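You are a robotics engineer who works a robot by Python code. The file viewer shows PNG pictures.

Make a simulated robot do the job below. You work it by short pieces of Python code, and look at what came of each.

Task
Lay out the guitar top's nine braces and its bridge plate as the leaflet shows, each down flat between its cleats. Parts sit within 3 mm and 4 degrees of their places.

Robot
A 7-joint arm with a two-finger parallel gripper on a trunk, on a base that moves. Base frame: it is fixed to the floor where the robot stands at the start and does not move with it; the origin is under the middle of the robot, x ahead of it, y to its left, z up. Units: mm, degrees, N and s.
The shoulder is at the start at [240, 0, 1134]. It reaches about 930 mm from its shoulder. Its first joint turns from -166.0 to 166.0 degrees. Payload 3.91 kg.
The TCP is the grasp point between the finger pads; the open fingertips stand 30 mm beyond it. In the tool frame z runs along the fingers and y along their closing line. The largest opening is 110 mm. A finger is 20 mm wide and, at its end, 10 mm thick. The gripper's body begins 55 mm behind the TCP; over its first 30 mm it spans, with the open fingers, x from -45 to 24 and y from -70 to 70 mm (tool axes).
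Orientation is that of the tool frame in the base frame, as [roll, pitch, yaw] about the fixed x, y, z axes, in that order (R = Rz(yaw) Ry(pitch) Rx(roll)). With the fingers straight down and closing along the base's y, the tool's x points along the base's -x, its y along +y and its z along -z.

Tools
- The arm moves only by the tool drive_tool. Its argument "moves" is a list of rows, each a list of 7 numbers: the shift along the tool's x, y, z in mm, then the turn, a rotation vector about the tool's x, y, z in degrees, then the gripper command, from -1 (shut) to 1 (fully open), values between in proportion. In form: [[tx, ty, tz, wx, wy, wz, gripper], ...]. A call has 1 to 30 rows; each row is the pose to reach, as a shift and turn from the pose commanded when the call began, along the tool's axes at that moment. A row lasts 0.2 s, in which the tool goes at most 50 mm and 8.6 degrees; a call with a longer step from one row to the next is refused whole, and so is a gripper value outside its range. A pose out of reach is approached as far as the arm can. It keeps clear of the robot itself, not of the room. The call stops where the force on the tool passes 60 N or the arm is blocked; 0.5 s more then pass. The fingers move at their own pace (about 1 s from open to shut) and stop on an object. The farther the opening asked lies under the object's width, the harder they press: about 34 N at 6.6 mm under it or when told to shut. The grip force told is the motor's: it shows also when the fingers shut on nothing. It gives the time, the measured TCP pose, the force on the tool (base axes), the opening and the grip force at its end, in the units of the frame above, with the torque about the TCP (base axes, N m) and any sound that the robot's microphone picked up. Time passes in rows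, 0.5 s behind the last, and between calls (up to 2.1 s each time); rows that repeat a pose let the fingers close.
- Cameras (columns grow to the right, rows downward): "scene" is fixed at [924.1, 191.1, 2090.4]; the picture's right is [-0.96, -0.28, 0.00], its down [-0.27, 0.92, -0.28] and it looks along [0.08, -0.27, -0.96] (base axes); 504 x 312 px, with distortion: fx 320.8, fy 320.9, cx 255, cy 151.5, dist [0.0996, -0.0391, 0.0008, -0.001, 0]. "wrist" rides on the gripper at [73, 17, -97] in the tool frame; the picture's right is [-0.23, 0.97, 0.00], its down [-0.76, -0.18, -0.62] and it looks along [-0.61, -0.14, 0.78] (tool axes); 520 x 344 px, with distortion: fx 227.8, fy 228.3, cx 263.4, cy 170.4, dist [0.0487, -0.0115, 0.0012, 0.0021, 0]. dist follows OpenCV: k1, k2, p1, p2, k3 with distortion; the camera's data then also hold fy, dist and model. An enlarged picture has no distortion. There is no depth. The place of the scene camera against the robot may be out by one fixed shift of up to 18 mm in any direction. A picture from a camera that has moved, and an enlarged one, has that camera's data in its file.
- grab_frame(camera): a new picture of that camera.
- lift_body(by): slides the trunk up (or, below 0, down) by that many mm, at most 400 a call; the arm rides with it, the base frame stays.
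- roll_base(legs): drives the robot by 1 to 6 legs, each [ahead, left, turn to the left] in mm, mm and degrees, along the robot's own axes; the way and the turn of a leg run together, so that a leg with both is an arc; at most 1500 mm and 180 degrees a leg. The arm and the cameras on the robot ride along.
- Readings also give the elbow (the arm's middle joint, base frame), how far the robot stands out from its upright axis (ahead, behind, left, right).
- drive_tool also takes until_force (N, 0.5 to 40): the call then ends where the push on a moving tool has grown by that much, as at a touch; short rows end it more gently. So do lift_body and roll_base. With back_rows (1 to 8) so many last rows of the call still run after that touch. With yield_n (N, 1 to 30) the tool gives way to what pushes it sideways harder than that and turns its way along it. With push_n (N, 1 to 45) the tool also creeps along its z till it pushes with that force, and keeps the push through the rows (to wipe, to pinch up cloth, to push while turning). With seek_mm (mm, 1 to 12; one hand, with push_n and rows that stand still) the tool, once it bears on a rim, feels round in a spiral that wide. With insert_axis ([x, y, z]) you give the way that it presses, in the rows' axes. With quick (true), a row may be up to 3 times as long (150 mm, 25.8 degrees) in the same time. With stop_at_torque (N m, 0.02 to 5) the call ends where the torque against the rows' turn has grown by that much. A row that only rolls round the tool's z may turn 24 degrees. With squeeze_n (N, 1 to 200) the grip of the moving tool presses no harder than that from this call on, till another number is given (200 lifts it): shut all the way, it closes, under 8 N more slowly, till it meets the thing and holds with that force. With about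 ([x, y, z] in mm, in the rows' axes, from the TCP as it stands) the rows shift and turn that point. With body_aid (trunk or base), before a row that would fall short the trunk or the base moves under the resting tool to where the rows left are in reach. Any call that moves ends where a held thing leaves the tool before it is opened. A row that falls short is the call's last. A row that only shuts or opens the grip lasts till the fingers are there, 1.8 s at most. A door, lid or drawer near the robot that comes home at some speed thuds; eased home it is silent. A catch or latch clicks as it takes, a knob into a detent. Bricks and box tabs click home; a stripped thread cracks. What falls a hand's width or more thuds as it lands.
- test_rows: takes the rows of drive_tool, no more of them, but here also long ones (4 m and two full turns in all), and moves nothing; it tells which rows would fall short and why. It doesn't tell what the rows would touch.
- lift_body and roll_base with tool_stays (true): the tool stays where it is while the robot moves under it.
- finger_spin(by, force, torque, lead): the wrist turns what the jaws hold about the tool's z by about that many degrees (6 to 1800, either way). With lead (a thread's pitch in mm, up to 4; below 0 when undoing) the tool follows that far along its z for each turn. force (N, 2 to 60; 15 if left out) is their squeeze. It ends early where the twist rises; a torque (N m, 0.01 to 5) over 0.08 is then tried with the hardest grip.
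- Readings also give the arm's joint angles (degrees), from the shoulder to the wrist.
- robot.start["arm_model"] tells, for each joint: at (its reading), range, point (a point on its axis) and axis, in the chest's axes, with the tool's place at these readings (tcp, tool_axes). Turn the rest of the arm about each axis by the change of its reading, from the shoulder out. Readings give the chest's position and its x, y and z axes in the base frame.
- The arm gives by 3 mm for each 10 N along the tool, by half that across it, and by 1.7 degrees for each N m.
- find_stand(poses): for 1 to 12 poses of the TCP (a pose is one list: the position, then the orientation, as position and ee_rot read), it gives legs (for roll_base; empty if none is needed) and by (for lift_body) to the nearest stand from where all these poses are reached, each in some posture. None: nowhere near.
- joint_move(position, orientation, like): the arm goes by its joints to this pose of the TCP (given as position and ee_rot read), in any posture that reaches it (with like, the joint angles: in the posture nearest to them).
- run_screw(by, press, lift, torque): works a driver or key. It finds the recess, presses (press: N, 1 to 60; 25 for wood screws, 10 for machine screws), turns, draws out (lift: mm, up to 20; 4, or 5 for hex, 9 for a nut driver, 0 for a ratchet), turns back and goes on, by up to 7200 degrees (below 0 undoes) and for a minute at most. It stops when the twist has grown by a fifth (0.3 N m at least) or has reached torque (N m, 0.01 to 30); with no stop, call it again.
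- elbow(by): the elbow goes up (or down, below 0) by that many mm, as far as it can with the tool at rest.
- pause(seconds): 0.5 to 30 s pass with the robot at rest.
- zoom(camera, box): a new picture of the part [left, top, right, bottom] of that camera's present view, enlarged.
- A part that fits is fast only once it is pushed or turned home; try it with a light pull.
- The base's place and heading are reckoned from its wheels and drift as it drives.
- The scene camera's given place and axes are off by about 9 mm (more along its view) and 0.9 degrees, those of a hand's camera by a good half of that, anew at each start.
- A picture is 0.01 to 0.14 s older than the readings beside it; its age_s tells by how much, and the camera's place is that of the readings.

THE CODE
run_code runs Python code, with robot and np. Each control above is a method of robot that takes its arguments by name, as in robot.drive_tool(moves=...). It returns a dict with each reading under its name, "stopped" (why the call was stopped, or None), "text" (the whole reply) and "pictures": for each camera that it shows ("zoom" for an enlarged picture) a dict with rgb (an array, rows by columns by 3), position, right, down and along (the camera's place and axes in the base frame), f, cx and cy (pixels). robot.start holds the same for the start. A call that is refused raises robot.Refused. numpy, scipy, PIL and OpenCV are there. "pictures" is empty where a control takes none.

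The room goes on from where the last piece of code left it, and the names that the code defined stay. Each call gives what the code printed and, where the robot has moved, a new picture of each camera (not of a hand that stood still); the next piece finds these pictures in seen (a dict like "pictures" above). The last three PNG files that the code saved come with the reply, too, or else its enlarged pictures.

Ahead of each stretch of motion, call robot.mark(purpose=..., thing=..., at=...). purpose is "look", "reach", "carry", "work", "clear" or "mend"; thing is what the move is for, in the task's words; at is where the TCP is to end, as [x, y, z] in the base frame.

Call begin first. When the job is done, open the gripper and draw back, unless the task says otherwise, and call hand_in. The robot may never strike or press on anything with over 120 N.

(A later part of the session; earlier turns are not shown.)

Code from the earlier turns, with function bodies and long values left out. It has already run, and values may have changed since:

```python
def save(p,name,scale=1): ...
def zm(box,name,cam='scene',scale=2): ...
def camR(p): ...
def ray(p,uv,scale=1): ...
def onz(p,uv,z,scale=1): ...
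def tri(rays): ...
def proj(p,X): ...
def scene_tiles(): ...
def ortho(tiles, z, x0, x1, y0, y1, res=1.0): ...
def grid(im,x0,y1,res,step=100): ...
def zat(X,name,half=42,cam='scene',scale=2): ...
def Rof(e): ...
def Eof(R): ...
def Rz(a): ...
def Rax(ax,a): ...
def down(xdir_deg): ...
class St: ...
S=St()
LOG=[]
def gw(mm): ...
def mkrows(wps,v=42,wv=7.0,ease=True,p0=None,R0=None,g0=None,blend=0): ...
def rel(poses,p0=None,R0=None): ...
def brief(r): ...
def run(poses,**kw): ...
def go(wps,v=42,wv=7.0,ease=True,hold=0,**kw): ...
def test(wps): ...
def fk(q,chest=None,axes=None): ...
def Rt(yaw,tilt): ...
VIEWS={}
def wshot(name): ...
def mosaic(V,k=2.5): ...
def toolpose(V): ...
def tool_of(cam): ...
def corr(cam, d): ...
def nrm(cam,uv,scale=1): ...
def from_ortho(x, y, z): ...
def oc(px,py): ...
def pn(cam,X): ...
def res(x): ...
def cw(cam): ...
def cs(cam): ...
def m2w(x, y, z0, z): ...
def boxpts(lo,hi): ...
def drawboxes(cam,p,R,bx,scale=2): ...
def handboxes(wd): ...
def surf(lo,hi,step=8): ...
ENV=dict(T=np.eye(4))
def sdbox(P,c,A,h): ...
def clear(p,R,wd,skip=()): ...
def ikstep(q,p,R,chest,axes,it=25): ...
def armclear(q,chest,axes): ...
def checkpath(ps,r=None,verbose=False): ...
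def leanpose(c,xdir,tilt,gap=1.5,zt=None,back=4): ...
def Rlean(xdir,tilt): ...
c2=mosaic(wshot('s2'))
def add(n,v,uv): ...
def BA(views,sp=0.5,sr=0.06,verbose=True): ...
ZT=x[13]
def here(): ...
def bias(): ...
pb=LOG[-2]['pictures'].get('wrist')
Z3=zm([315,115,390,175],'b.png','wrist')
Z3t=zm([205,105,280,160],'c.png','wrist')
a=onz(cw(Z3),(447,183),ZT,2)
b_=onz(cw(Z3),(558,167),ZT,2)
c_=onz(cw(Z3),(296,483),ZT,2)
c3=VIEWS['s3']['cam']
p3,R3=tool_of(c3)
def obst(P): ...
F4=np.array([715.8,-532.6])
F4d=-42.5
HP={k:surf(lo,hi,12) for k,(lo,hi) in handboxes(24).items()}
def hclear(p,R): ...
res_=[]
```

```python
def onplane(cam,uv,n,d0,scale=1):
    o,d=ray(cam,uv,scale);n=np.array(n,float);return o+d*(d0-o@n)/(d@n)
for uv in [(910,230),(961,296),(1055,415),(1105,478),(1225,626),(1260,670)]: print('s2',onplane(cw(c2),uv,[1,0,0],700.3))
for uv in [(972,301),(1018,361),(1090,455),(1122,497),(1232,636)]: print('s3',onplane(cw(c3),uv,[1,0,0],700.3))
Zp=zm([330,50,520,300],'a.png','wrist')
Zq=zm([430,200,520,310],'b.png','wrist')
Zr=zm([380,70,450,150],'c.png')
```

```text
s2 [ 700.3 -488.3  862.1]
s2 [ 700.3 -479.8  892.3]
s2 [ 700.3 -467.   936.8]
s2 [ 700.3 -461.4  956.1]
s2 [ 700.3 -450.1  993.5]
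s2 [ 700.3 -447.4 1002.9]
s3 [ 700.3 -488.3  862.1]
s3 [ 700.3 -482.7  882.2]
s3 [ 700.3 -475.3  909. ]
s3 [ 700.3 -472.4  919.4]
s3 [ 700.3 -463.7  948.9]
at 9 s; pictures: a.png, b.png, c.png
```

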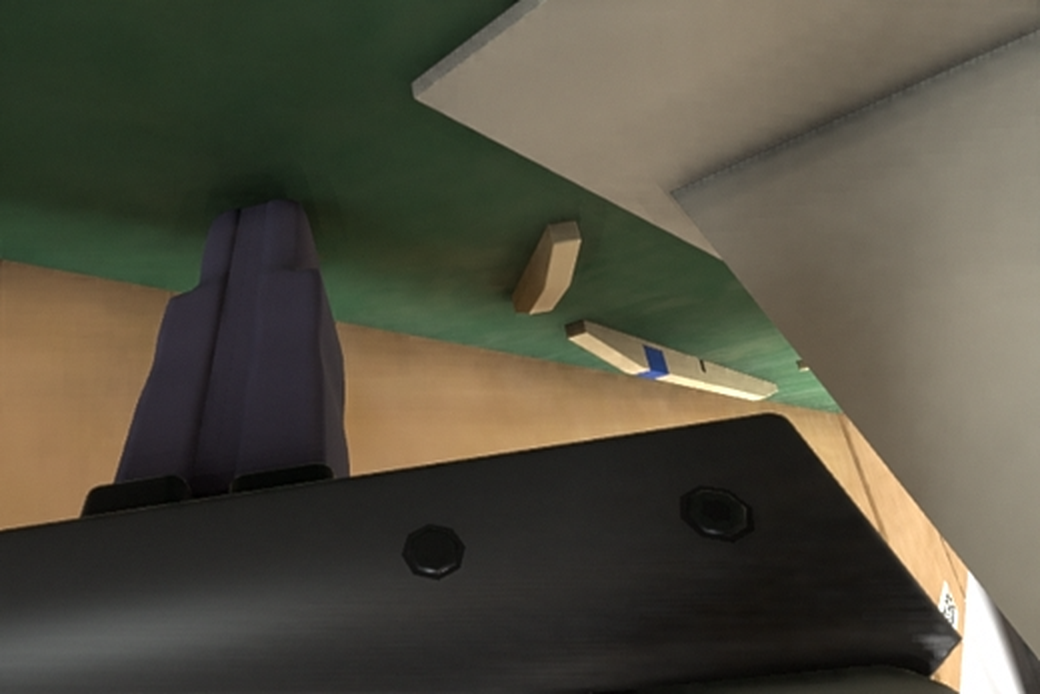

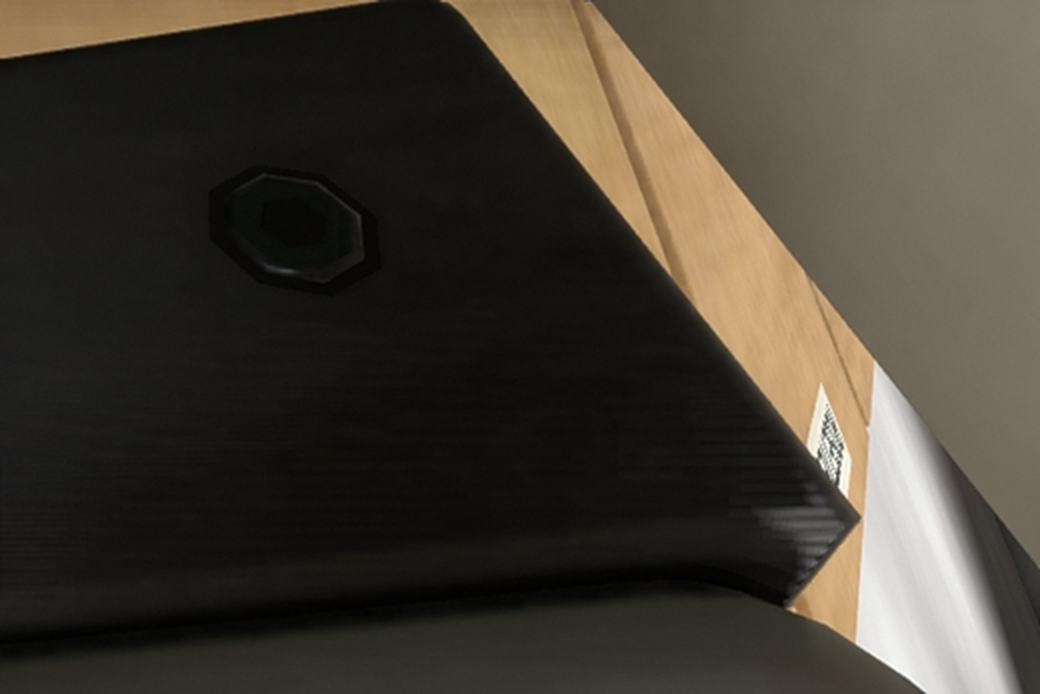

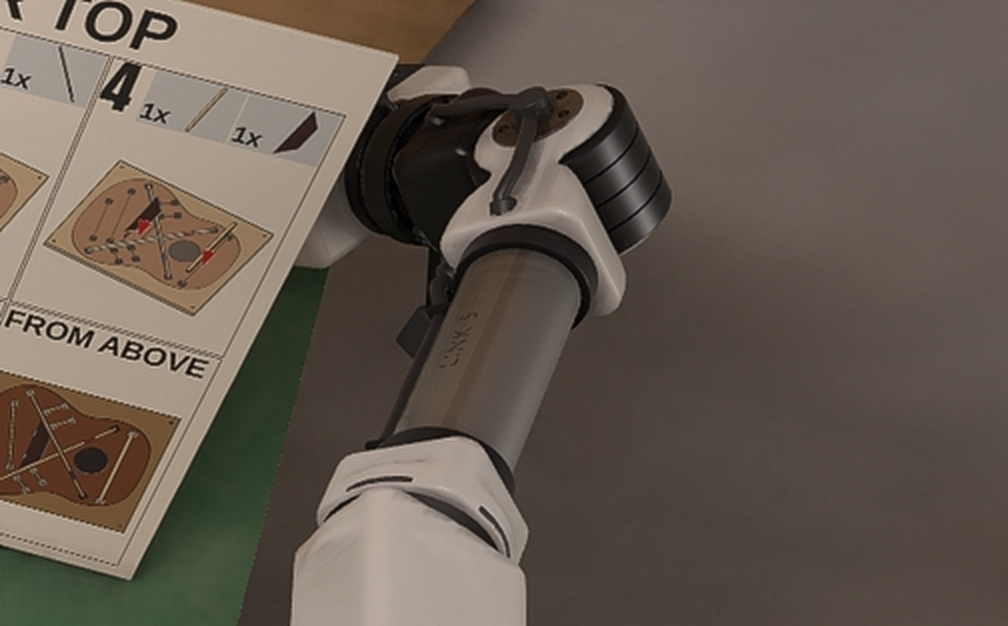

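```python
def obst(P):
    P=P@ENV['T'][:3,:3].T+ENV['T'][:3,3]
    A=Rz(-3.5);d={}
    d['panel']=sdbox(P,np.array([1190,-627-20,1090]),A,np.array([660,20,260]))
    d['roomwall']=sdbox(P,np.array([0,-570-20,1000]),A,np.array([1500,20,1000]))
    A2=Rz(-0.5)@Rax([1,0,0],-59.5)
    d['leaf']=sdbox(P,np.array([828.5,-386,991]),A2,np.array([212,151,3]))
    d['leafbase']=sdbox(P,np.array([828.5,-405,ZT+1.5]),Rz(-0.5),np.array([212,95,1.5]))
    a=np.maximum(np.abs(P[:,0]-828.5)-129,0)
    nb=np.array([0,-1,0.29])/np.hypot(1,0.29)
    b=np.maximum((P-np.array([828.5,-489.5,862]))@nb,(P-np.array([828.5,-386,991]))@A2[:,2])
    d['prop']=np.where(a>0,np.hypot(a,np.maximum(b,0)),b)
    d['table']=sdbox(P,np.array([1215,-258,ZT-25]),Rz(-3.5),np.array([648,370,25]))
    return d
ch=np.array(S.r['chest position']);axs=S.r['chest axes'];q0=np.array(S.r['joint angles'])
res_=[]
for xd in range(135,185,5):
    for tl in range(30,56,5):
        for ro in (-15,-10,-5,0,5):
            R=down(xd)@Rax([1,0,0],ro)@Rax([0,1,0],-tl)
            u=np.r_[np.cos(np.radians(F4d)),np.sin(np.radians(F4d)),0]
            p=np.r_[F4,ZT+1.5]-4*u-R@np.array([10,0,30])
            c=hclear(p,R);m=min(c.items(),key=lambda t:t[1][0])
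            if m[1][0]>0:
                q,e=ikstep(q0,p,R,ch,axs);ac=armclear(q,ch,axs)
                res_.append((m[1][0],xd,tl,ro,m,ac['leaf'],round(e,1)))
res_.sort(key=lambda t:-t[0])
for t in res_[:30]:print(t)
```

```text
(11.7, 175, 45, 5, ('table', (11.7, 'cam')), (2.0, 'fore'), np.float64(0.0))
(11.2, 170, 45, 0, ('panel', (11.2, 'rail')), (2.2, 'fore'), np.float64(0.1))
(10.6, 150, 45, -15, ('prop', (10.6, 'rail')), (5.4, 'fore'), np.float64(0.0))
(10.3, 170, 45, 5, ('prop', (10.3, 'rail')), (-1.2, 'fore'), np.float64(0.2))
(9.2, 175, 40, 5, ('prop', (9.2, 'rail')), (-10.4, 'fore'), np.float64(0.2))
(8.2, 165, 45, -5, ('panel', (8.2, 'rail')), (3.4, 'fore'), np.float64(0.0))
(7.9, 155, 45, -10, ('prop', (7.9, 'rail')), (2.5, 'fore'), np.float64(0.0))
(7.6, 150, 40, -15, ('panel', (7.6, 'rail')), (-3.5, 'fore'), np.float64(0.0))
(7.6, 155, 40, -10, ('prop', (7.6, 'rail')), (-7.7, 'fore'), np.float64(0.0))
(7.6, 180, 35, 5, ('prop', (7.6, 'rail')), (-21.1, 'fore'), np.float64(0.0))
(7.4, 180, 40, 5, ('panel', (7.4, 'white')), (-7.5, 'fore'), np.float64(0.0))
(7.1, 175, 45, 0, ('panel', (7.1, 'white')), (4.8, 'fore'), np.float64(0.0))
(6.8, 175, 40, 0, ('panel', (6.8, 'white')), (-7.0, 'fore'), np.float64(0.0))
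(6.5, 165, 40, -5, ('panel', (6.5, 'rail')), (-7.8, 'fore'), np.float64(0.0))
(6.5, 180, 45, 5, ('panel', (6.5, 'white')), (4.8, 'fore'), np.float64(0.0))
(6.4, 160, 45, -10, ('panel', (6.4, 'rail')), (5.7, 'fore'), np.float64(0.0))
(6.3, 145, 45, -15, ('prop', (6.3, 'rail')), (1.8, 'fore'), np.float64(0.3))
(5.9, 155, 45, -15, ('panel', (5.9, 'rail')), (8.7, 'fore'), np.float64(0.0))
(5.7, 165, 45, 0, ('prop', (5.7, 'rail')), (-1.0, 'fore'), np.float64(0.0))
(5.1, 155, 35, -10, ('panel', (5.1, 'rail')), (-18.5, 'fore'), np.float64(0.2))
(4.8, 145, 40, -15, ('prop', (4.8, 'rail')), (-7.0, 'fore'), np.float64(0.0))
(4.5, 165, 35, -5, ('panel', (4.5, 'white')), (-20.1, 'fore'), np.float64(0.0))
(4.4, 145, 35, -15, ('prop', (4.4, 'rail')), (-15.8, 'fore'), np.float64(0.0))
(4.3, 145, 30, -15, ('panel', (4.3, 'rail')), (-25.1, 'fore'), np.float64(0.0))
(4.3, 160, 35, -5, ('prop', (4.3, 'rail')), (-22.8, 'fore'), np.float64(0.1))
(4.2, 170, 40, 0, ('prop', (4.2, 'rail')), (-9.8, 'fore'), np.float64(0.0))
(4.2, 175, 30, 0, ('prop', (4.2, 'rail')), (-34.1, 'fore'), np.float64(0.0))
(3.9, 160, 45, -5, ('prop', (3.9, 'rail')), (0.3, 'fore'), np.float64(0.0))
(3.9, 165, 45, 5, ('prop', (3.9, 'rail')), (-4.8, 'fore'), np.float64(0.1))
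(3.8, 160, 40, -5, ('prop', (3.8, 'rail')), (-10.8, 'fore'), np.float64(0.0))
at 9 s; pictures: none, as the robot has not moved
```

```python
def selfmotion(q,p,R,ch,axs,dz):
    q=np.array(q,float);z0=fk(q,ch,axs)[0][3,2]
    for _ in range(400):
        pts,Rc,ax=fk(q,ch,axs)
        J=np.array([np.r_[np.cross(ax[i],pts[7]-pts[i]),200*ax[i]] for i in range(7)]).T
        n=np.linalg.svd(J)[2][-1];g=sum(np.cross(ax[i],pts[3]-pts[i])[2]*n[i] for i in range(3))
        e=z0+dz-pts[3,2]
        if abs(e)<2:break
        q,_=ikstep(q+n*np.sign(g*e)*0.6,p,R,ch,axs)
    return q
def leanpose2(c,bdir,xdir,tilt,gap=1.5,s_=0,zt=None):
    R=Rlean(xdir,tilt);u=np.r_[np.cos(np.radians(bdir)),np.sin(np.radians(bdir)),0]
    return np.r_[c[:2],(ZT if zt is None else zt)+gap]+s_*u-R@np.array([10,0,30]),R
pg,Rg=leanpose2(F4,F4d,169,45,1.5,-1)
print(clear(pg,Rg,34))
for dz in (0,60,100,140):
    q=selfmotion(q0,S.p,S.R,ch,axs,dz);qq,e=ikstep(q,pg,Rg,ch,axs)
    print(dz,q,fk(q,ch,axs)[0][3],qq,fk(qq,ch,axs)[0][3],armclear(qq,ch,axs))
```

```text
{'panel': (10.1, 'rail'), 'roomwall': (25.8, 'rail'), 'leaf': (52.0, 'flange'), 'leafbase': (6.4, 'f+'), 'prop': (8.2, 'rail'), 'table': (1.5, 'f-')}
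0 [ 14.1  96.1 106.6  94.  121.3  63.3  98.4] [ 581.7 -120.1 1160.8] [ 20.   92.4 108.   78.6 130.7  75.5  80.1] [ 568.5 -154.8 1136.6] {'panel': (30.1, 'wrist'), 'roomwall': (45.9, 'wrist'), 'leaf': (0.1, 'fore'), 'leafbase': (73.2, 'wrist'), 'prop': (57.1, 'wrist'), 'table': (75.2, 'wrist')}
60 [ 18.5 106.6 117.8  93.9 113.6  53.5  92.7] [ 563.4 -140.6 1219.5] [ 24.2 101.4 120.7  78.6 120.5  67.4  74. ] [ 554.5 -173.4 1186.1] {'panel': (27.6, 'wrist'), 'roomwall': (43.4, 'wrist'), 'leaf': (3.1, 'fore'), 'leafbase': (73.2, 'wrist'), 'prop': (57.0, 'wrist'), 'table': (75.3, 'wrist')}
100 [ 23.7 114.  127.9  93.9 108.   45.2  88.6] [ 539.7 -160.9 1259.5] [ 29.1 107.9 131.7  78.6 112.4  60.2  70.1] [ 534.7 -192.8 1220.8] {'panel': (26.0, 'wrist'), 'roomwall': (41.8, 'wrist'), 'leaf': (7.2, 'fore'), 'leafbase': (73.2, 'wrist'), 'prop': (57.0, 'wrist'), 'table': (75.3, 'wrist')}
140 [ 32.7 121.9 142.6  93.9 100.9  34.4  84.2] [ 499.9 -190.7 1299.1] [ 36.9 114.3 146.5  78.7 102.5  50.9  66.5] [ 502.  -219.8 1253.7] {'panel': (24.7, 'wrist'), 'roomwall': (40.5, 'wrist'), 'leaf': (13.8, 'fore'), 'leafbase': (73.2, 'wrist'), 'prop': (57.0, 'wrist'), 'table': (75.3, 'wrist')}
at 9 s; pictures: none, as the robot has not moved
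```

```python
pre=pg-60*Rg[:,2]+[0,8,0]
wp=[(S.p+[0,6,22],Rlean(147,37),gw(20)),(pre,Rg,gw(36))]
ps=mkrows(wp,v=25,wv=6)
q=checkpath(ps)
for dx,dy in ((-100,0),(-130,0),(-130,-40)):
    ch2=ch+[dx,dy,0];qq=q
    for f in np.linspace(0,1,10): qq,e=ikstep(qq,pre,Rg,ch+f*np.array([dx,dy,0]),axs)
    qq,e=ikstep(qq,pg,Rg,ch2,axs);print(dx,dy,e,qq,armclear(qq,ch2,axs))
print(robot.test_rows(moves=rel(ps))['text'])
```

```text
rows 7 ik err 0.2 q end [ 18.   98.8 107.4  89.5 126.3  80.5  75.2] elbow [ 571.2 -142.2 1177.1]
{'hand/panel': (13.0, 'rail', 0), 'hand/roomwall': (28.8, 'rail', 0), 'hand/leaf': (25.3, 'white', 6), 'hand/leafbase': (30.6, 'f+', 1), 'hand/prop': (18.2, 'f+', 6), 'hand/table': (13.1, 'f-', 0), 'arm/panel': (41.8, 'wrist', 6), 'arm/roomwall': (57.4, 'wrist', 6), 'arm/leaf': (35.5, 'fore', 6), 'arm/leafbase': (115.7, 'wrist', 0), 'arm/prop': (93.1, 'wrist', 6), 'arm/table': (102.9, 'wrist', 0)}
-100 0 0.012036230126066342 [ 22.   91.2 109.7  59.6 126.   63.7  93.1] {'panel': (30.2, 'wrist'), 'roomwall': (45.9, 'wrist'), 'leaf': (20.9, 'fore'), 'leafbase': (73.2, 'wrist'), 'prop': (57.1, 'wrist'), 'table': (75.3, 'wrist')}
-130 0 0.04640152223856252 [ 23.8  89.8 109.1  51.5 124.3  60.3  98.7] {'panel': (30.2, 'wrist'), 'roomwall': (46.0, 'wrist'), 'leaf': (26.9, 'fore'), 'leafbase': (73.2, 'wrist'), 'prop': (57.1, 'wrist'), 'table': (75.2, 'wrist')}
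-130 -40 0.009993708018024376 [ 16.1  92.  110.2  63.2 126.3  61.4  94.3] {'panel': (30.2, 'wrist'), 'roomwall': (45.9, 'wrist'), 'leaf': (23.4, 'fore'), 'leafbase': (73.2, 'wrist'), 'prop': (57.1, 'wrist'), 'table': (75.3, 'wrist')}
every row is in reach
at 9 s; pictures: scene, wrist
```

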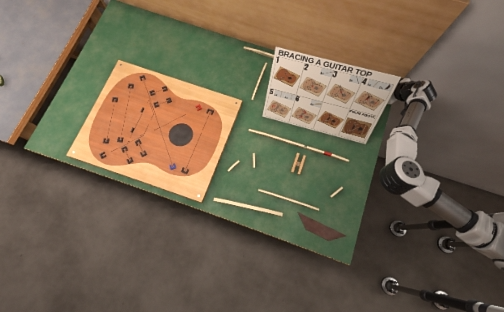

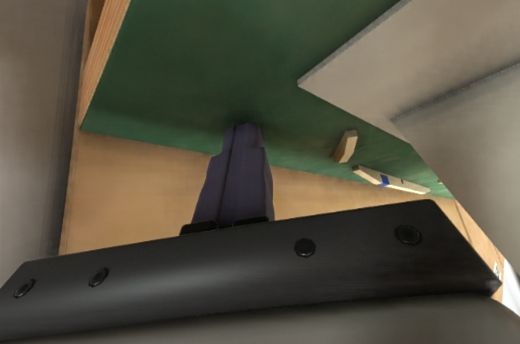

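```python
robot.mark(purpose='mend',thing='the small brace that slid farther behind the leaflet',at=[float(v) for v in pg])
r=run(ps)
def base(legs,**kw):
    r=robot.roll_base(legs=legs,**kw);S.r=r;LOG.append(r)
    S.p,S.R=here();brief(r);print('stands out',r['stands out']);return r
if not r['stopped']:
    base([[-130,0,0]],tool_stays=True)
c4=mosaic(wshot('s4'));save(c4,'a.png')
Zs4=zm([370,60,460,130],'b.png')
```

```text
t 11.1 pos [659.1, -513.6, 930.5] rot [179.7, 45.1, 168.9] F [0.6, 0.2, 0.5] T [-0.05, 0.03, 0.02] w 36.4 gf 0.0 stop None
   err vs cmd [-0.4 -0.5 -0.9] [0.19, -0.14, 0.11] q [18.0, 97.8, 107.2, 89.1, 127.3, 80.8, 75.4] elb [570.1, -142.6, 1173.5] chest [139.9, -0.3, 1136.2] base [-0.3, 2.0, -0.1]
    ["joints allow a turn about the tool's z of: [100.0, -270.0]"]
t 14.1 pos [659.5, -511.1, 929.9] rot [179.6, 45.1, 168.8] F [-0.2, 0.6, 0.3] T [0.01, 0.01, 0.01] w 36.4 gf 0.0 stop None
   err vs cmd [-0.7  0.2  0.7] [0.17, -0.05, 0.05] q [17.9, 95.3, 108.2, 67.9, 125.0, 67.5, 91.8] elb [440.0, -140.2, 1158.3] chest [10.3, 1.0, 1135.7] base [-129.1, 1.0, 0.1]
stands out [821.0, 340.0, 340.0, 564.0]
at 14 s; pictures: scene, wrist, a.png, b.png
```

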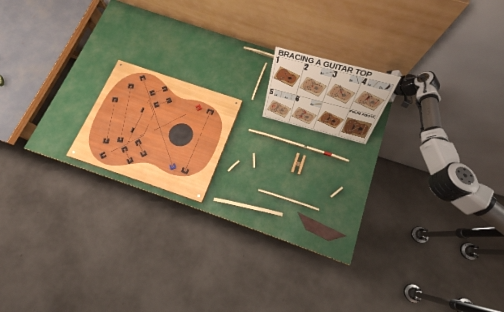

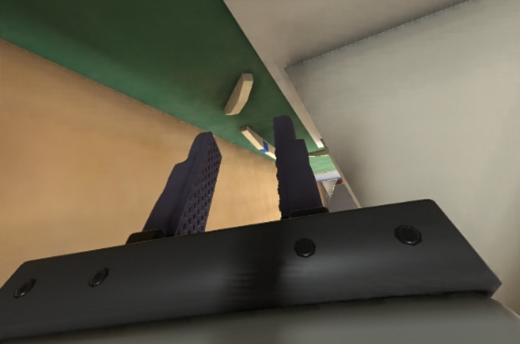

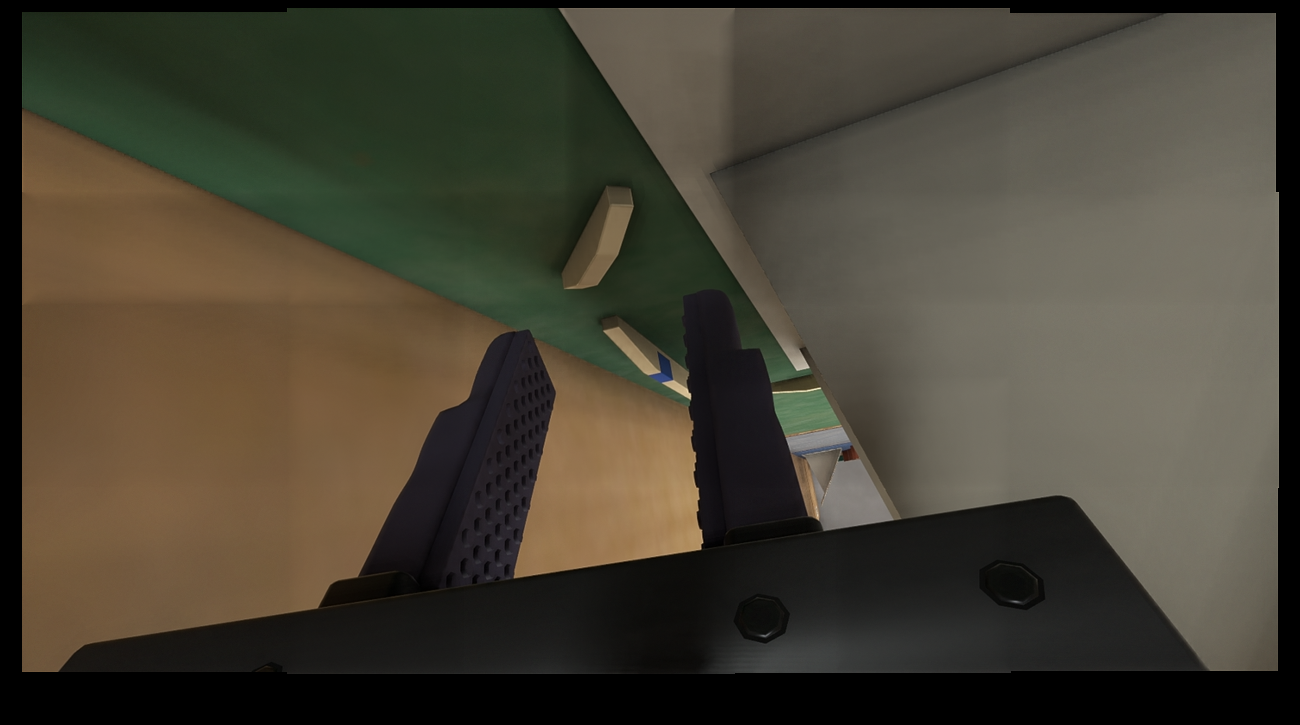

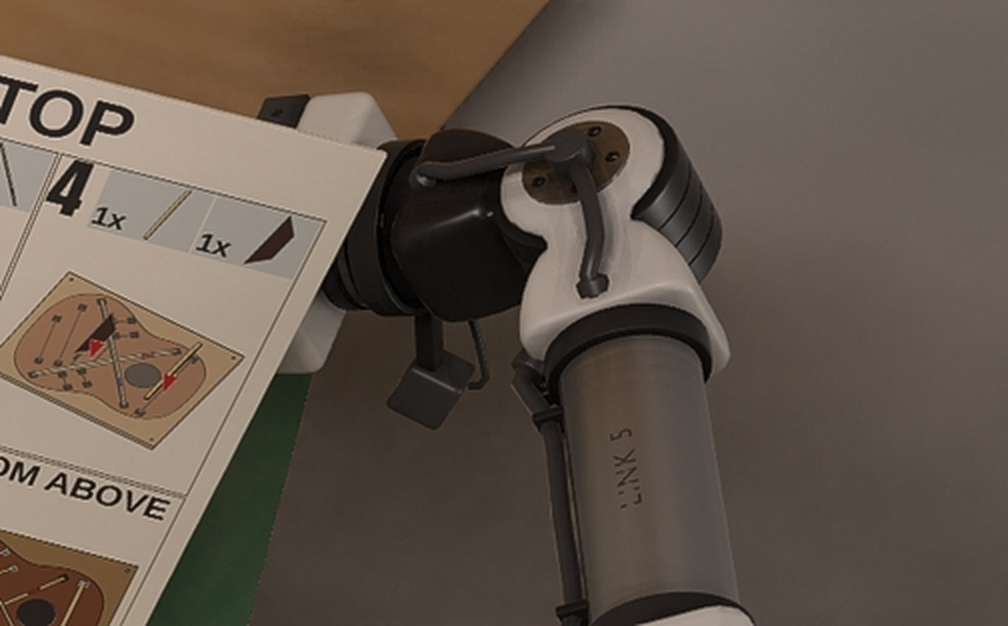

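```python
Z4=zm([205,60,300,125],'a.png','wrist')
print('wall',onz(cw(c4),(25,110),ZT),onz(cw(c4),(400,277),ZT),onz(cw(c4),(600,364),ZT))
print('prop',onz(cw(c4),(710,175),ZT+3))
for uv,z in [((608,186),0),((630,188),0),((561,275),0),((609,203),6),((633,205),6),((563,289),6)]: print(onz(cw(c4),uv,ZT+z))
```

```text
wall [ 607.9 -591.1  859.2] [ 700.8 -595.9  859.2] [ 868.8 -602.4  859.2]
prop [ 700.1 -487.4  862.2]
[ 693.  -514.6  859.2]
[ 697.7 -509.9  859.2]
[ 736.3 -554.3  859.2]
[ 691.1 -514.4  865.2]
[ 696.2 -509.4  865.2]
[ 735.1 -553.7  865.2]
at 14 s; pictures: a.png
```

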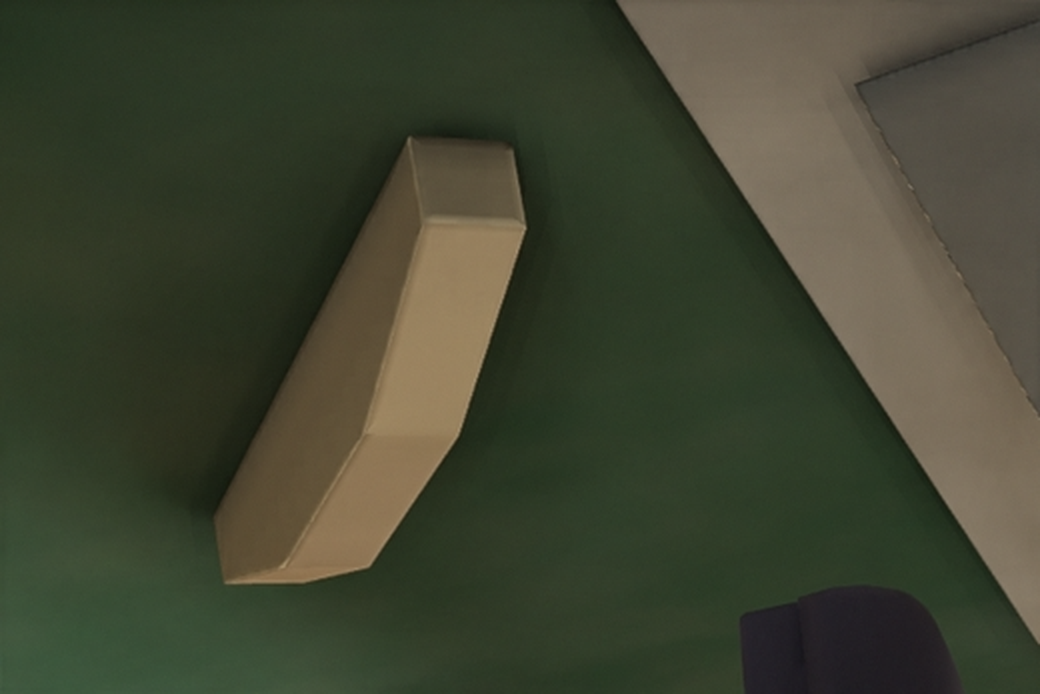

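```python
F4=np.array([716.0,-531.8])
pg,Rg=leanpose2(F4,F4d,169,45,1.0,0)
ps=mkrows([(pg,Rg,gw(34))],v=14)
checkpath(ps)
r=run(ps,until_force=5)
print(here()[0],pg)
Z5=zm([190,85,320,175],'a.png','wrist')
```

```text
rows 7 ik err 0.2 q end [ 24.3  89.2 109.   50.2 124.5  59.8  99.2] elbow [ 424.7 -177.1 1119.5]
{'hand/panel': (10.3, 'rail', 6), 'hand/roomwall': (26.0, 'rail', 6), 'hand/leaf': (26.7, 'white', 0), 'hand/leafbase': (5.2, 'f+', 5), 'hand/prop': (7.3, 'rail', 6), 'hand/table': (1.0, 'f-', 6), 'arm/panel': (30.4, 'wrist', 6), 'arm/roomwall': (46.2, 'wrist', 6), 'arm/leaf': (26.6, 'wrist', 4), 'arm/leafbase': (72.6, 'wrist', 6), 'arm/prop': (56.1, 'wrist', 6), 'arm/table': (74.7, 'wrist', 6)}
t 17.4 pos [702.0, -530.3, 889.3] rot [179.6, 44.8, 168.9] F [-0.9, -0.2, -1.1] T [-0.04, -0.02, -0.01] w 34.6 gf 0.1 stop None
   err vs cmd [-0.1 -1.2  0.8] [0.32, 0.14, 0.18] q [24.6, 89.3, 109.1, 49.9, 124.2, 60.0, 99.3] elb [424.8, -178.8, 1120.2] chest [10.8, 1.0, 1135.7] base [-128.9, 1.0, 0.1]
    ["joints allow a turn about the tool's z of: [70.0, -290.0]"]
[ 702.6 -528.7  888.9] [ 702.1 -529.1  888.5]
at 17 s; pictures: scene, wrist, a.png
```

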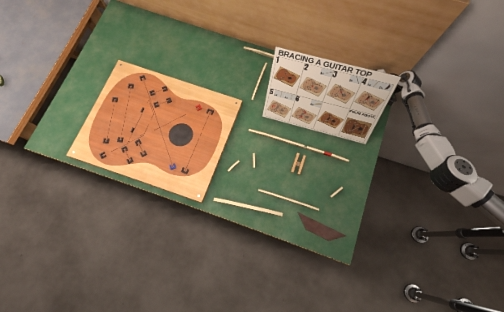

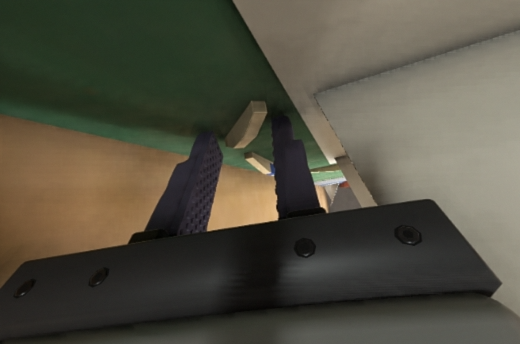

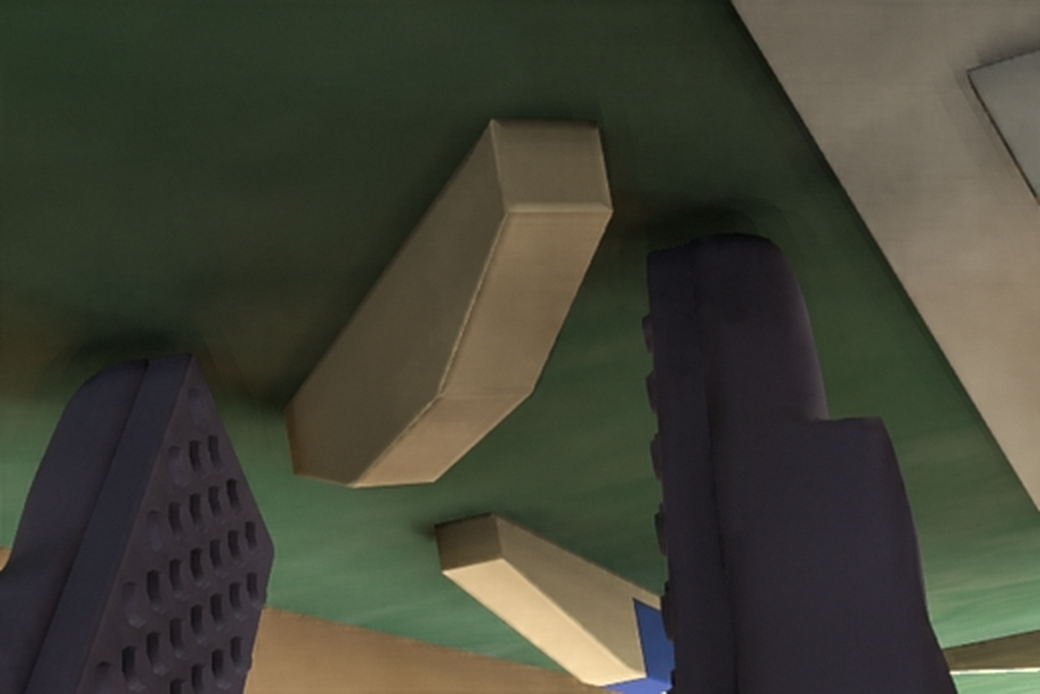

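```python
r=run([(S.p,S.R,gw(v)) for v in (29,24,20,16.5,13,9.5)],squeeze_n=3)
Z6=zm([190,85,320,175],'a.png','wrist')
```

```text
t 19.6 pos [701.8, -530.3, 889.3] rot [179.6, 44.8, 168.9] F [0.5, 0.6, 0.3] T [0.01, 0.0, -0.02] w 10.4 gf 0.1 stop None
   err vs cmd [-0.3 -1.2  0.8] [0.32, 0.14, 0.18] q [24.5, 89.3, 109.1, 49.9, 124.2, 60.0, 99.3] elb [424.8, -178.8, 1120.2] chest [10.7, 1.0, 1135.7] base [-128.9, 1.0, 0.1]
    ['mean force: [-0.14, -0.14, -0.08]', "joints allow a turn about the tool's z of: [70.0, -290.0]"]
at 20 s; pictures: scene, wrist, a.png
```

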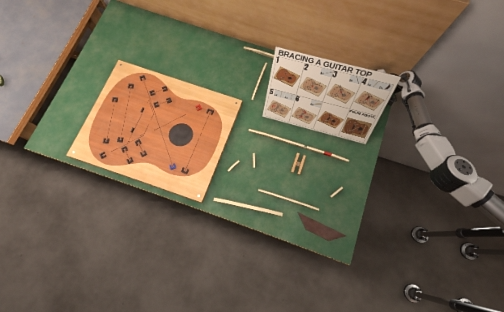

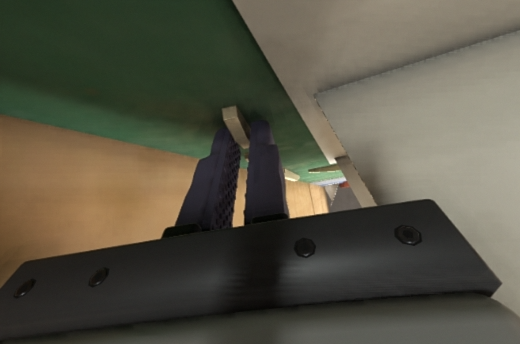

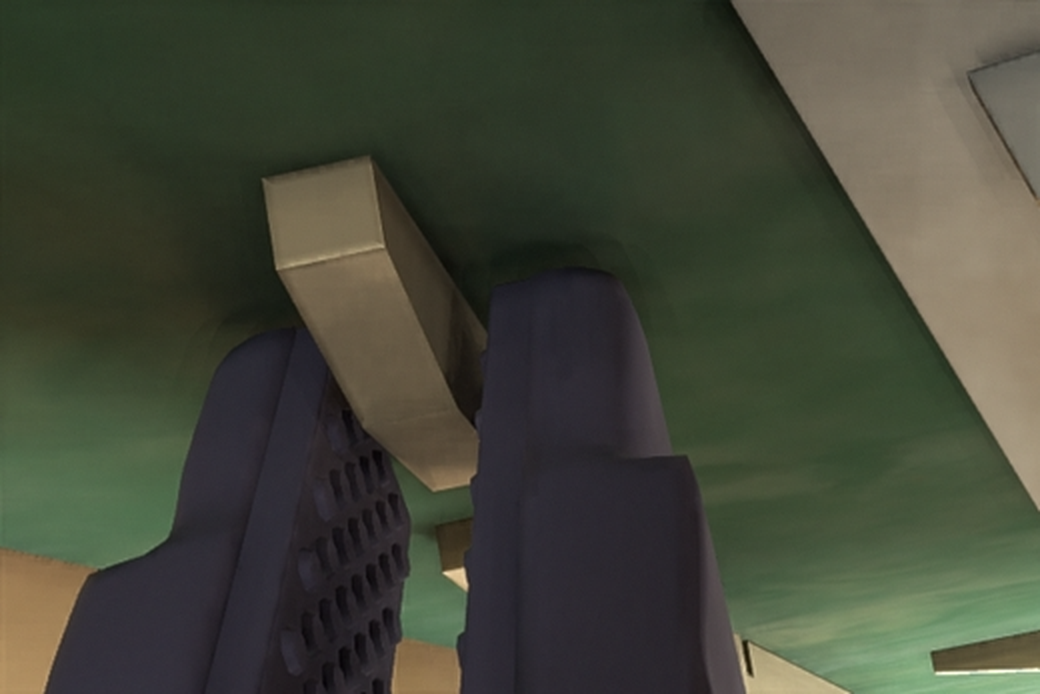

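```python
r=run([(S.p,S.R,gw(5.0))]*3,squeeze_n=3)
Z7=zm([190,85,320,175],'a.png','wrist')
```

```text
t 20.4 pos [701.8, -530.3, 889.4] rot [179.6, 44.8, 168.9] F [-0.5, -0.4, -0.1] T [0.02, -0.05, 0.02] w 6.8 gf 5.5 stop None
   err vs cmd [-0.3 -1.2  0.9] [0.32, 0.14, 0.18] q [24.5, 89.3, 109.1, 49.9, 124.2, 60.0, 99.3] elb [424.8, -178.8, 1120.2] chest [10.7, 1.0, 1135.7] base [-128.9, 1.0, 0.1]
    ['mean force: [-0.12, 0.2, 0.05]', "joints allow a turn about the tool's z of: [70.0, -290.0]"]
at 20 s; pictures: scene, wrist, a.png
```

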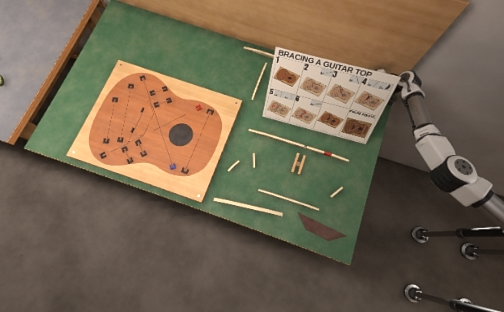

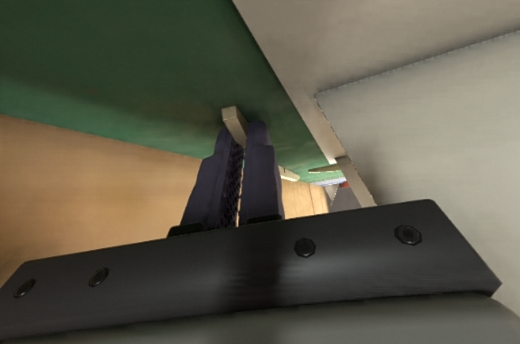

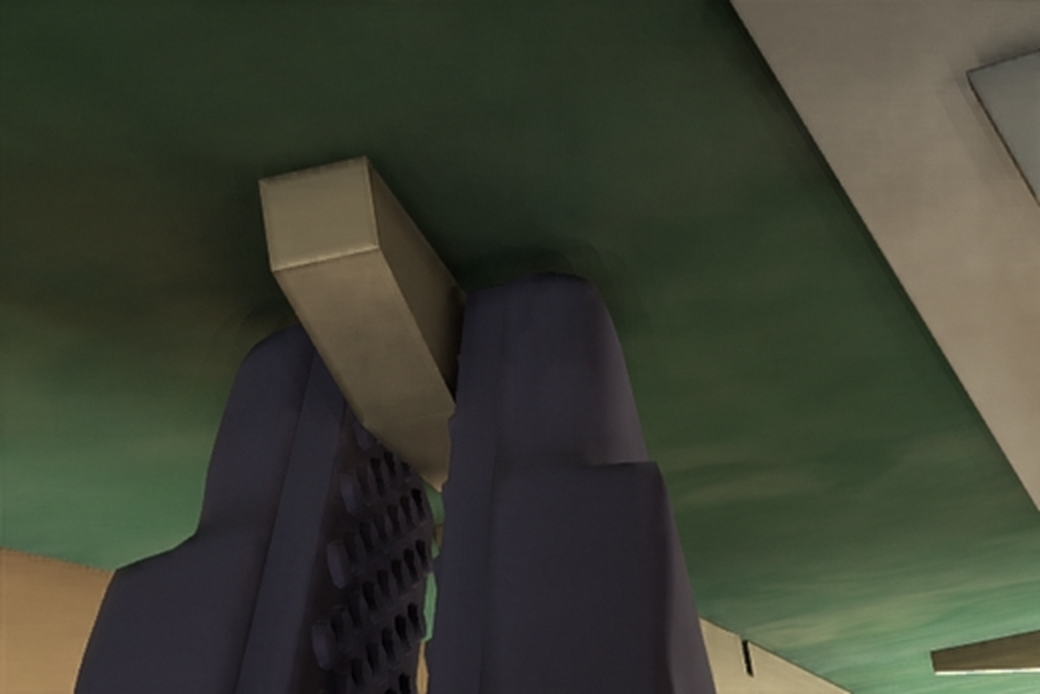

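```python
zg=S.p[2];p0_=S.p.copy();Rst=Rlean(172,45)
pst=np.array([765,-115,zg])
wp=[(p0_-70*S.R[:,2]+[0,8,0],None,None),([565,-480,975],None,None),([565,-380,985],Rst,None),([600,-260,975],None,None),([720,-140,935],None,None),(pst+[0,0,12],None,None)]
ps=mkrows(wp,v=36)
checkpath(ps);print(robot.test_rows(moves=rel(ps))['text'])
```

```text
rows 20 ik err 0.2 q end [-33.7 100.9 113.6  97.6 131.7  46.2  98.4] elbow [ 424.7  172.1 1190.1]
{'hand/panel': (13.7, 'rail', 0), 'hand/roomwall': (29.5, 'rail', 0), 'hand/leaf': (18.5, 'f+', 8), 'hand/leafbase': (19.1, 'f+', 0), 'hand/prop': (18.9, 'rail', 0), 'hand/table': (12.9, 'f-', 0), 'arm/panel': (33.8, 'wrist', 0), 'arm/roomwall': (49.6, 'wrist', 0), 'arm/leaf': (26.9, 'wrist', 0), 'arm/leafbase': (85.2, 'wrist', 0), 'arm/prop': (66.0, 'wrist', 0), 'arm/table': (86.6, 'wrist', 0)}
every row is in reach
at 20 s; pictures: scene, wrist
```

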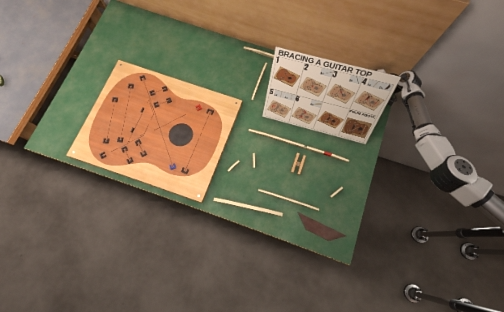

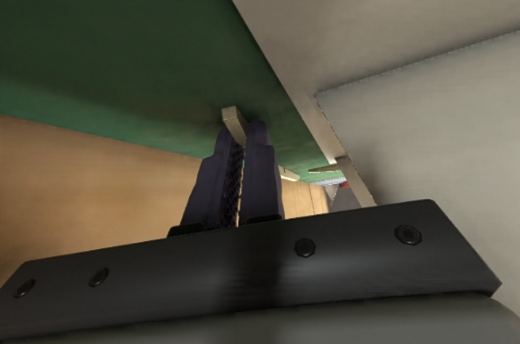

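```python
wp=[(p0_-70*S.R[:,2]+[0,8,0],None,None),([560,-485,970],None,None),([540,-430,980],None,None),([540,-340,985],Rst,None),([590,-240,975],None,None),([720,-140,935],None,None),(pst+[0,0,12],None,None)]
ps=mkrows(wp,v=36)
held=(surf((-29,-3.5,0),(29,3.5,12),6)@Rz(-11).T+np.r_[F4,ZT]-S.p)@S.R
def heldclear(ps,held):
    out={}
    for i,(p,R,g) in enumerate(ps):
        for o,d in obst(held@R.T+p).items():
            if o not in out or d.min()<out[o][0]: out[o]=(round(float(d.min()),1),i)
    print('held',out)
heldclear(ps,held);checkpath(ps)
t=robot.test_rows(moves=rel(ps))['text'];print(t)
if t.startswith('every'):
    robot.mark(purpose='carry',thing='the small brace, to the free table until step 6',at=[float(v) for v in pst])
    r=run(ps)
    print(here()[0])
    c5=mosaic(wshot('s5'));save(c5,'a.png')
    zat(pst+[10,0,-25],'b.png',30)
```

```text
held {'panel': (62.2, 0), 'roomwall': (78.0, 0), 'leaf': (33.6, 8), 'leafbase': (21.8, 0), 'prop': (34.3, 0), 'table': (11.8, 0)}
rows 21 ik err 0.1 q end [-33.7 100.9 113.6  97.6 131.7  46.2  98.4] elbow [ 424.7  172.1 1190.1]
{'hand/panel': (13.7, 'rail', 0), 'hand/roomwall': (29.5, 'rail', 0), 'hand/leaf': (27.4, 'white', 2), 'hand/leafbase': (19.1, 'f+', 0), 'hand/prop': (18.9, 'rail', 0), 'hand/table': (12.8, 'f+', 0), 'arm/panel': (33.8, 'wrist', 0), 'arm/roomwall': (49.6, 'wrist', 0), 'arm/leaf': (26.9, 'wrist', 0), 'arm/leafbase': (85.2, 'wrist', 0), 'arm/prop': (65.9, 'wrist', 0), 'arm/table': (86.6, 'wrist', 0)}
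every row is in reach
t 25.0 pos [764.7, -115.0, 901.9] rot [179.8, 45.0, 171.8] F [1.0, 0.2, 0.2] T [-0.03, -0.01, -0.01] w 6.8 gf 5.0 stop None
   err vs cmd [-0.3  0.   1.4] [0.14, -0.02, -0.06] q [-33.7, 101.2, 113.7, 97.8, 131.6, 46.2, 98.3] elb [427.3, 174.0, 1192.4] chest [10.7, 1.0, 1135.5] base [-128.9, 1.0, 0.1]
    ["joints allow a turn about the tool's z of: [100.0, -320.0]"]
[ 766.2 -114.1  901.2]
at 25 s; pictures: scene, wrist, a.png, b.png
```

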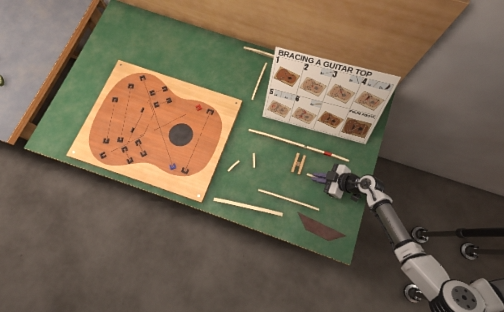

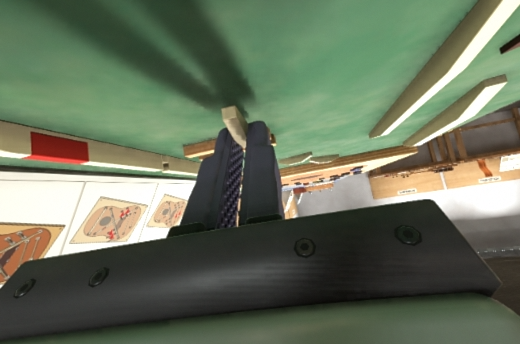

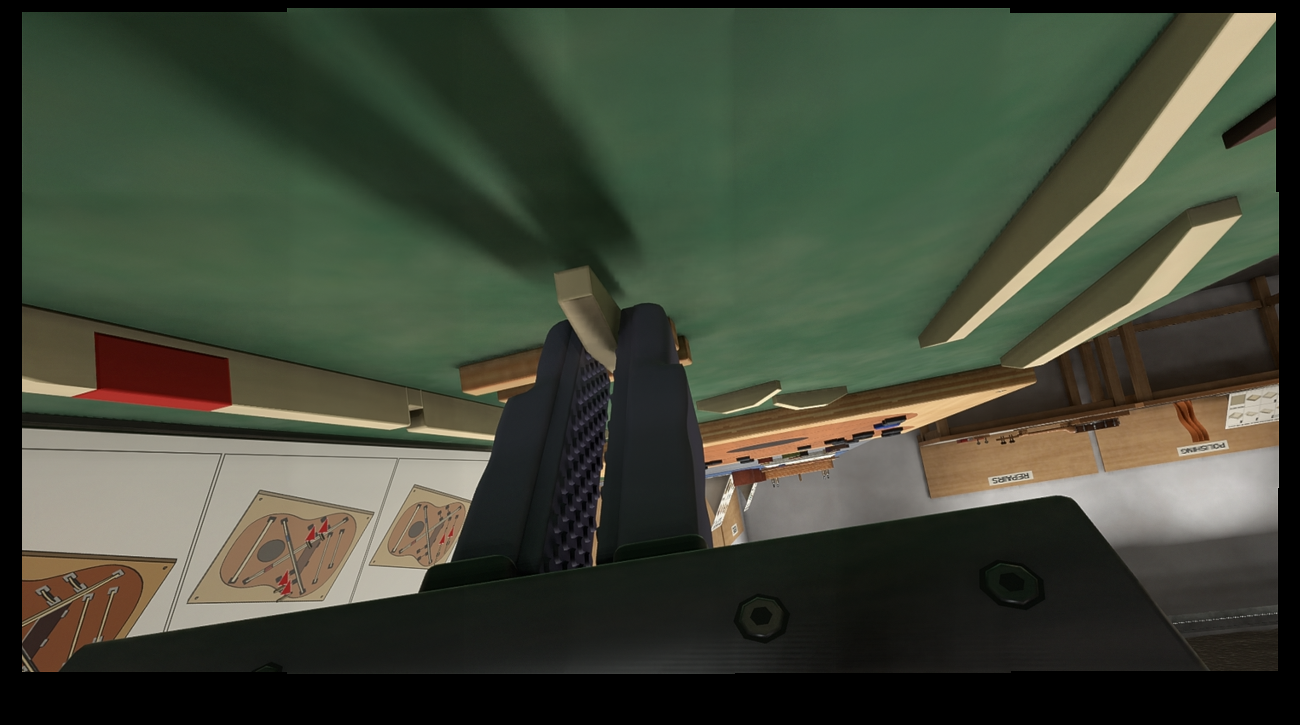

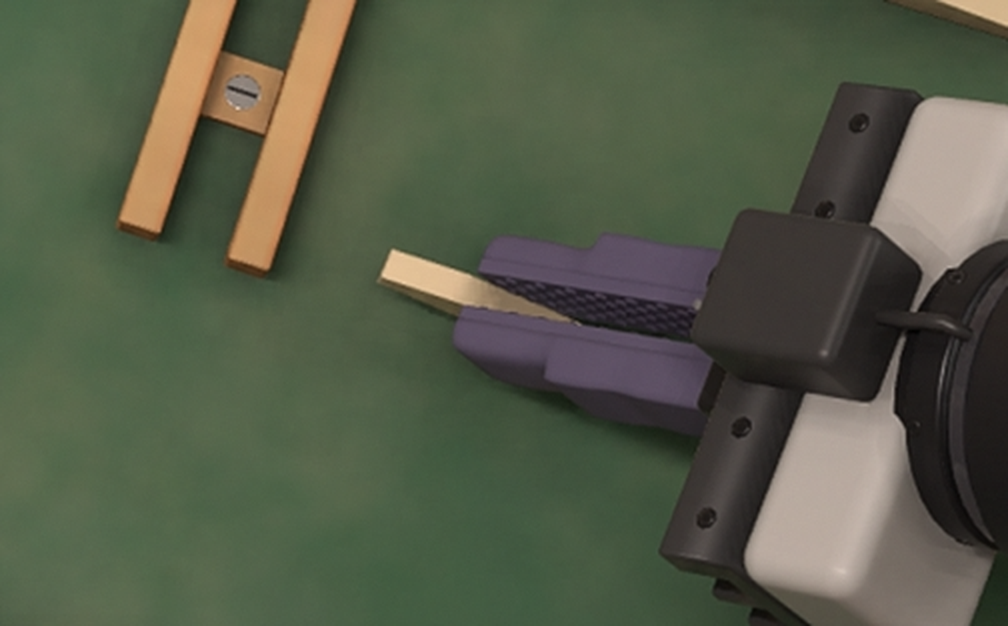

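```python
r=run(mkrows([(pst+[0,0,-1.0],None,None)],v=4),until_force=2.5)
print(here()[0])
robot.mark(purpose='clear',thing='the small brace',at=[471,51,1110])
r=run([(S.p,S.R,gw(20))]*2)
ptr=np.array([471,51,1110.]);Rtr=down(271.5)
wp=[(S.p+[-8,0,35],S.R,gw(22)),(S.p+[-60,20,110],Rlean(185,33),gw(24)),([560,30,1080],Rlean(235,10),gw(26)),(ptr,Rtr,gw(26))]
ps=mkrows(wp,v=40,wv=7.8);checkpath(ps);print(robot.test_rows(moves=rel(ps))['text'])
zm([190,85,320,175],'a.png','wrist')
```

```text
t 26.6 pos [763.9, -114.5, 889.2] rot [179.8, 45.0, 171.8] F [-0.3, 0.4, 0.1] T [0.06, 0.0, 0.0] w 6.8 gf 5.2 stop None
   err vs cmd [-1.1  0.5  1.7] [0.14, -0.02, -0.06] q [-33.4, 99.8, 114.4, 97.2, 133.3, 46.0, 97.6] elb [425.2, 170.4, 1182.1] chest [10.7, 1.1, 1135.5] base [-128.9, 1.0, 0.1]
    ["joints allow a turn about the tool's z of: [110.0, -320.0]"]
[ 765.  -115.1  888. ]
t 27.6 pos [763.9, -114.9, 889.1] rot [179.8, 45.0, 171.8] F [-0.4, -0.2, 0.4] T [0.02, 0.01, 0.0] w 19.6 gf 0.1 stop None
   err vs cmd [-1.1  0.1  1.6] [0.14, -0.02, -0.06] q [-33.3, 99.8, 114.4, 97.2, 133.4, 46.0, 97.5] elb [425.2, 170.4, 1182.1] chest [10.7, 1.0, 1135.5] base [-128.9, 1.0, 0.1]
    ['mean force: [0.04, -0.13, 0.19]', "joints allow a turn about the tool's z of: [110.0, -320.0]"]
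rows 18 ik err 0.3 q end [-79.8 124.   76.1 123.   54.3  82.1  43.7] elbow [ 195.9  284.2 1343.9]
{'hand/panel': (425.7, 'rail', 0), 'hand/roomwall': (441.5, 'rail', 0), 'hand/leaf': (152.5, 'rail', 0), 'hand/leafbase': (155.5, 'rail', 0), 'hand/prop': (154.8, 'rail', 0), 'hand/table': (17.8, 'f+', 0), 'arm/panel': (427.5, 'wrist', 3), 'arm/roomwall': (443.3, 'wrist', 3), 'arm/leaf': (195.7, 'wrist', 0), 'arm/leafbase': (199.0, 'wrist', 0), 'arm/prop': (200.9, 'wrist', 0), 'arm/table': (91.6, 'wrist', 0)}
every row is in reach
at 28 s; pictures: scene, wrist, a.png
```

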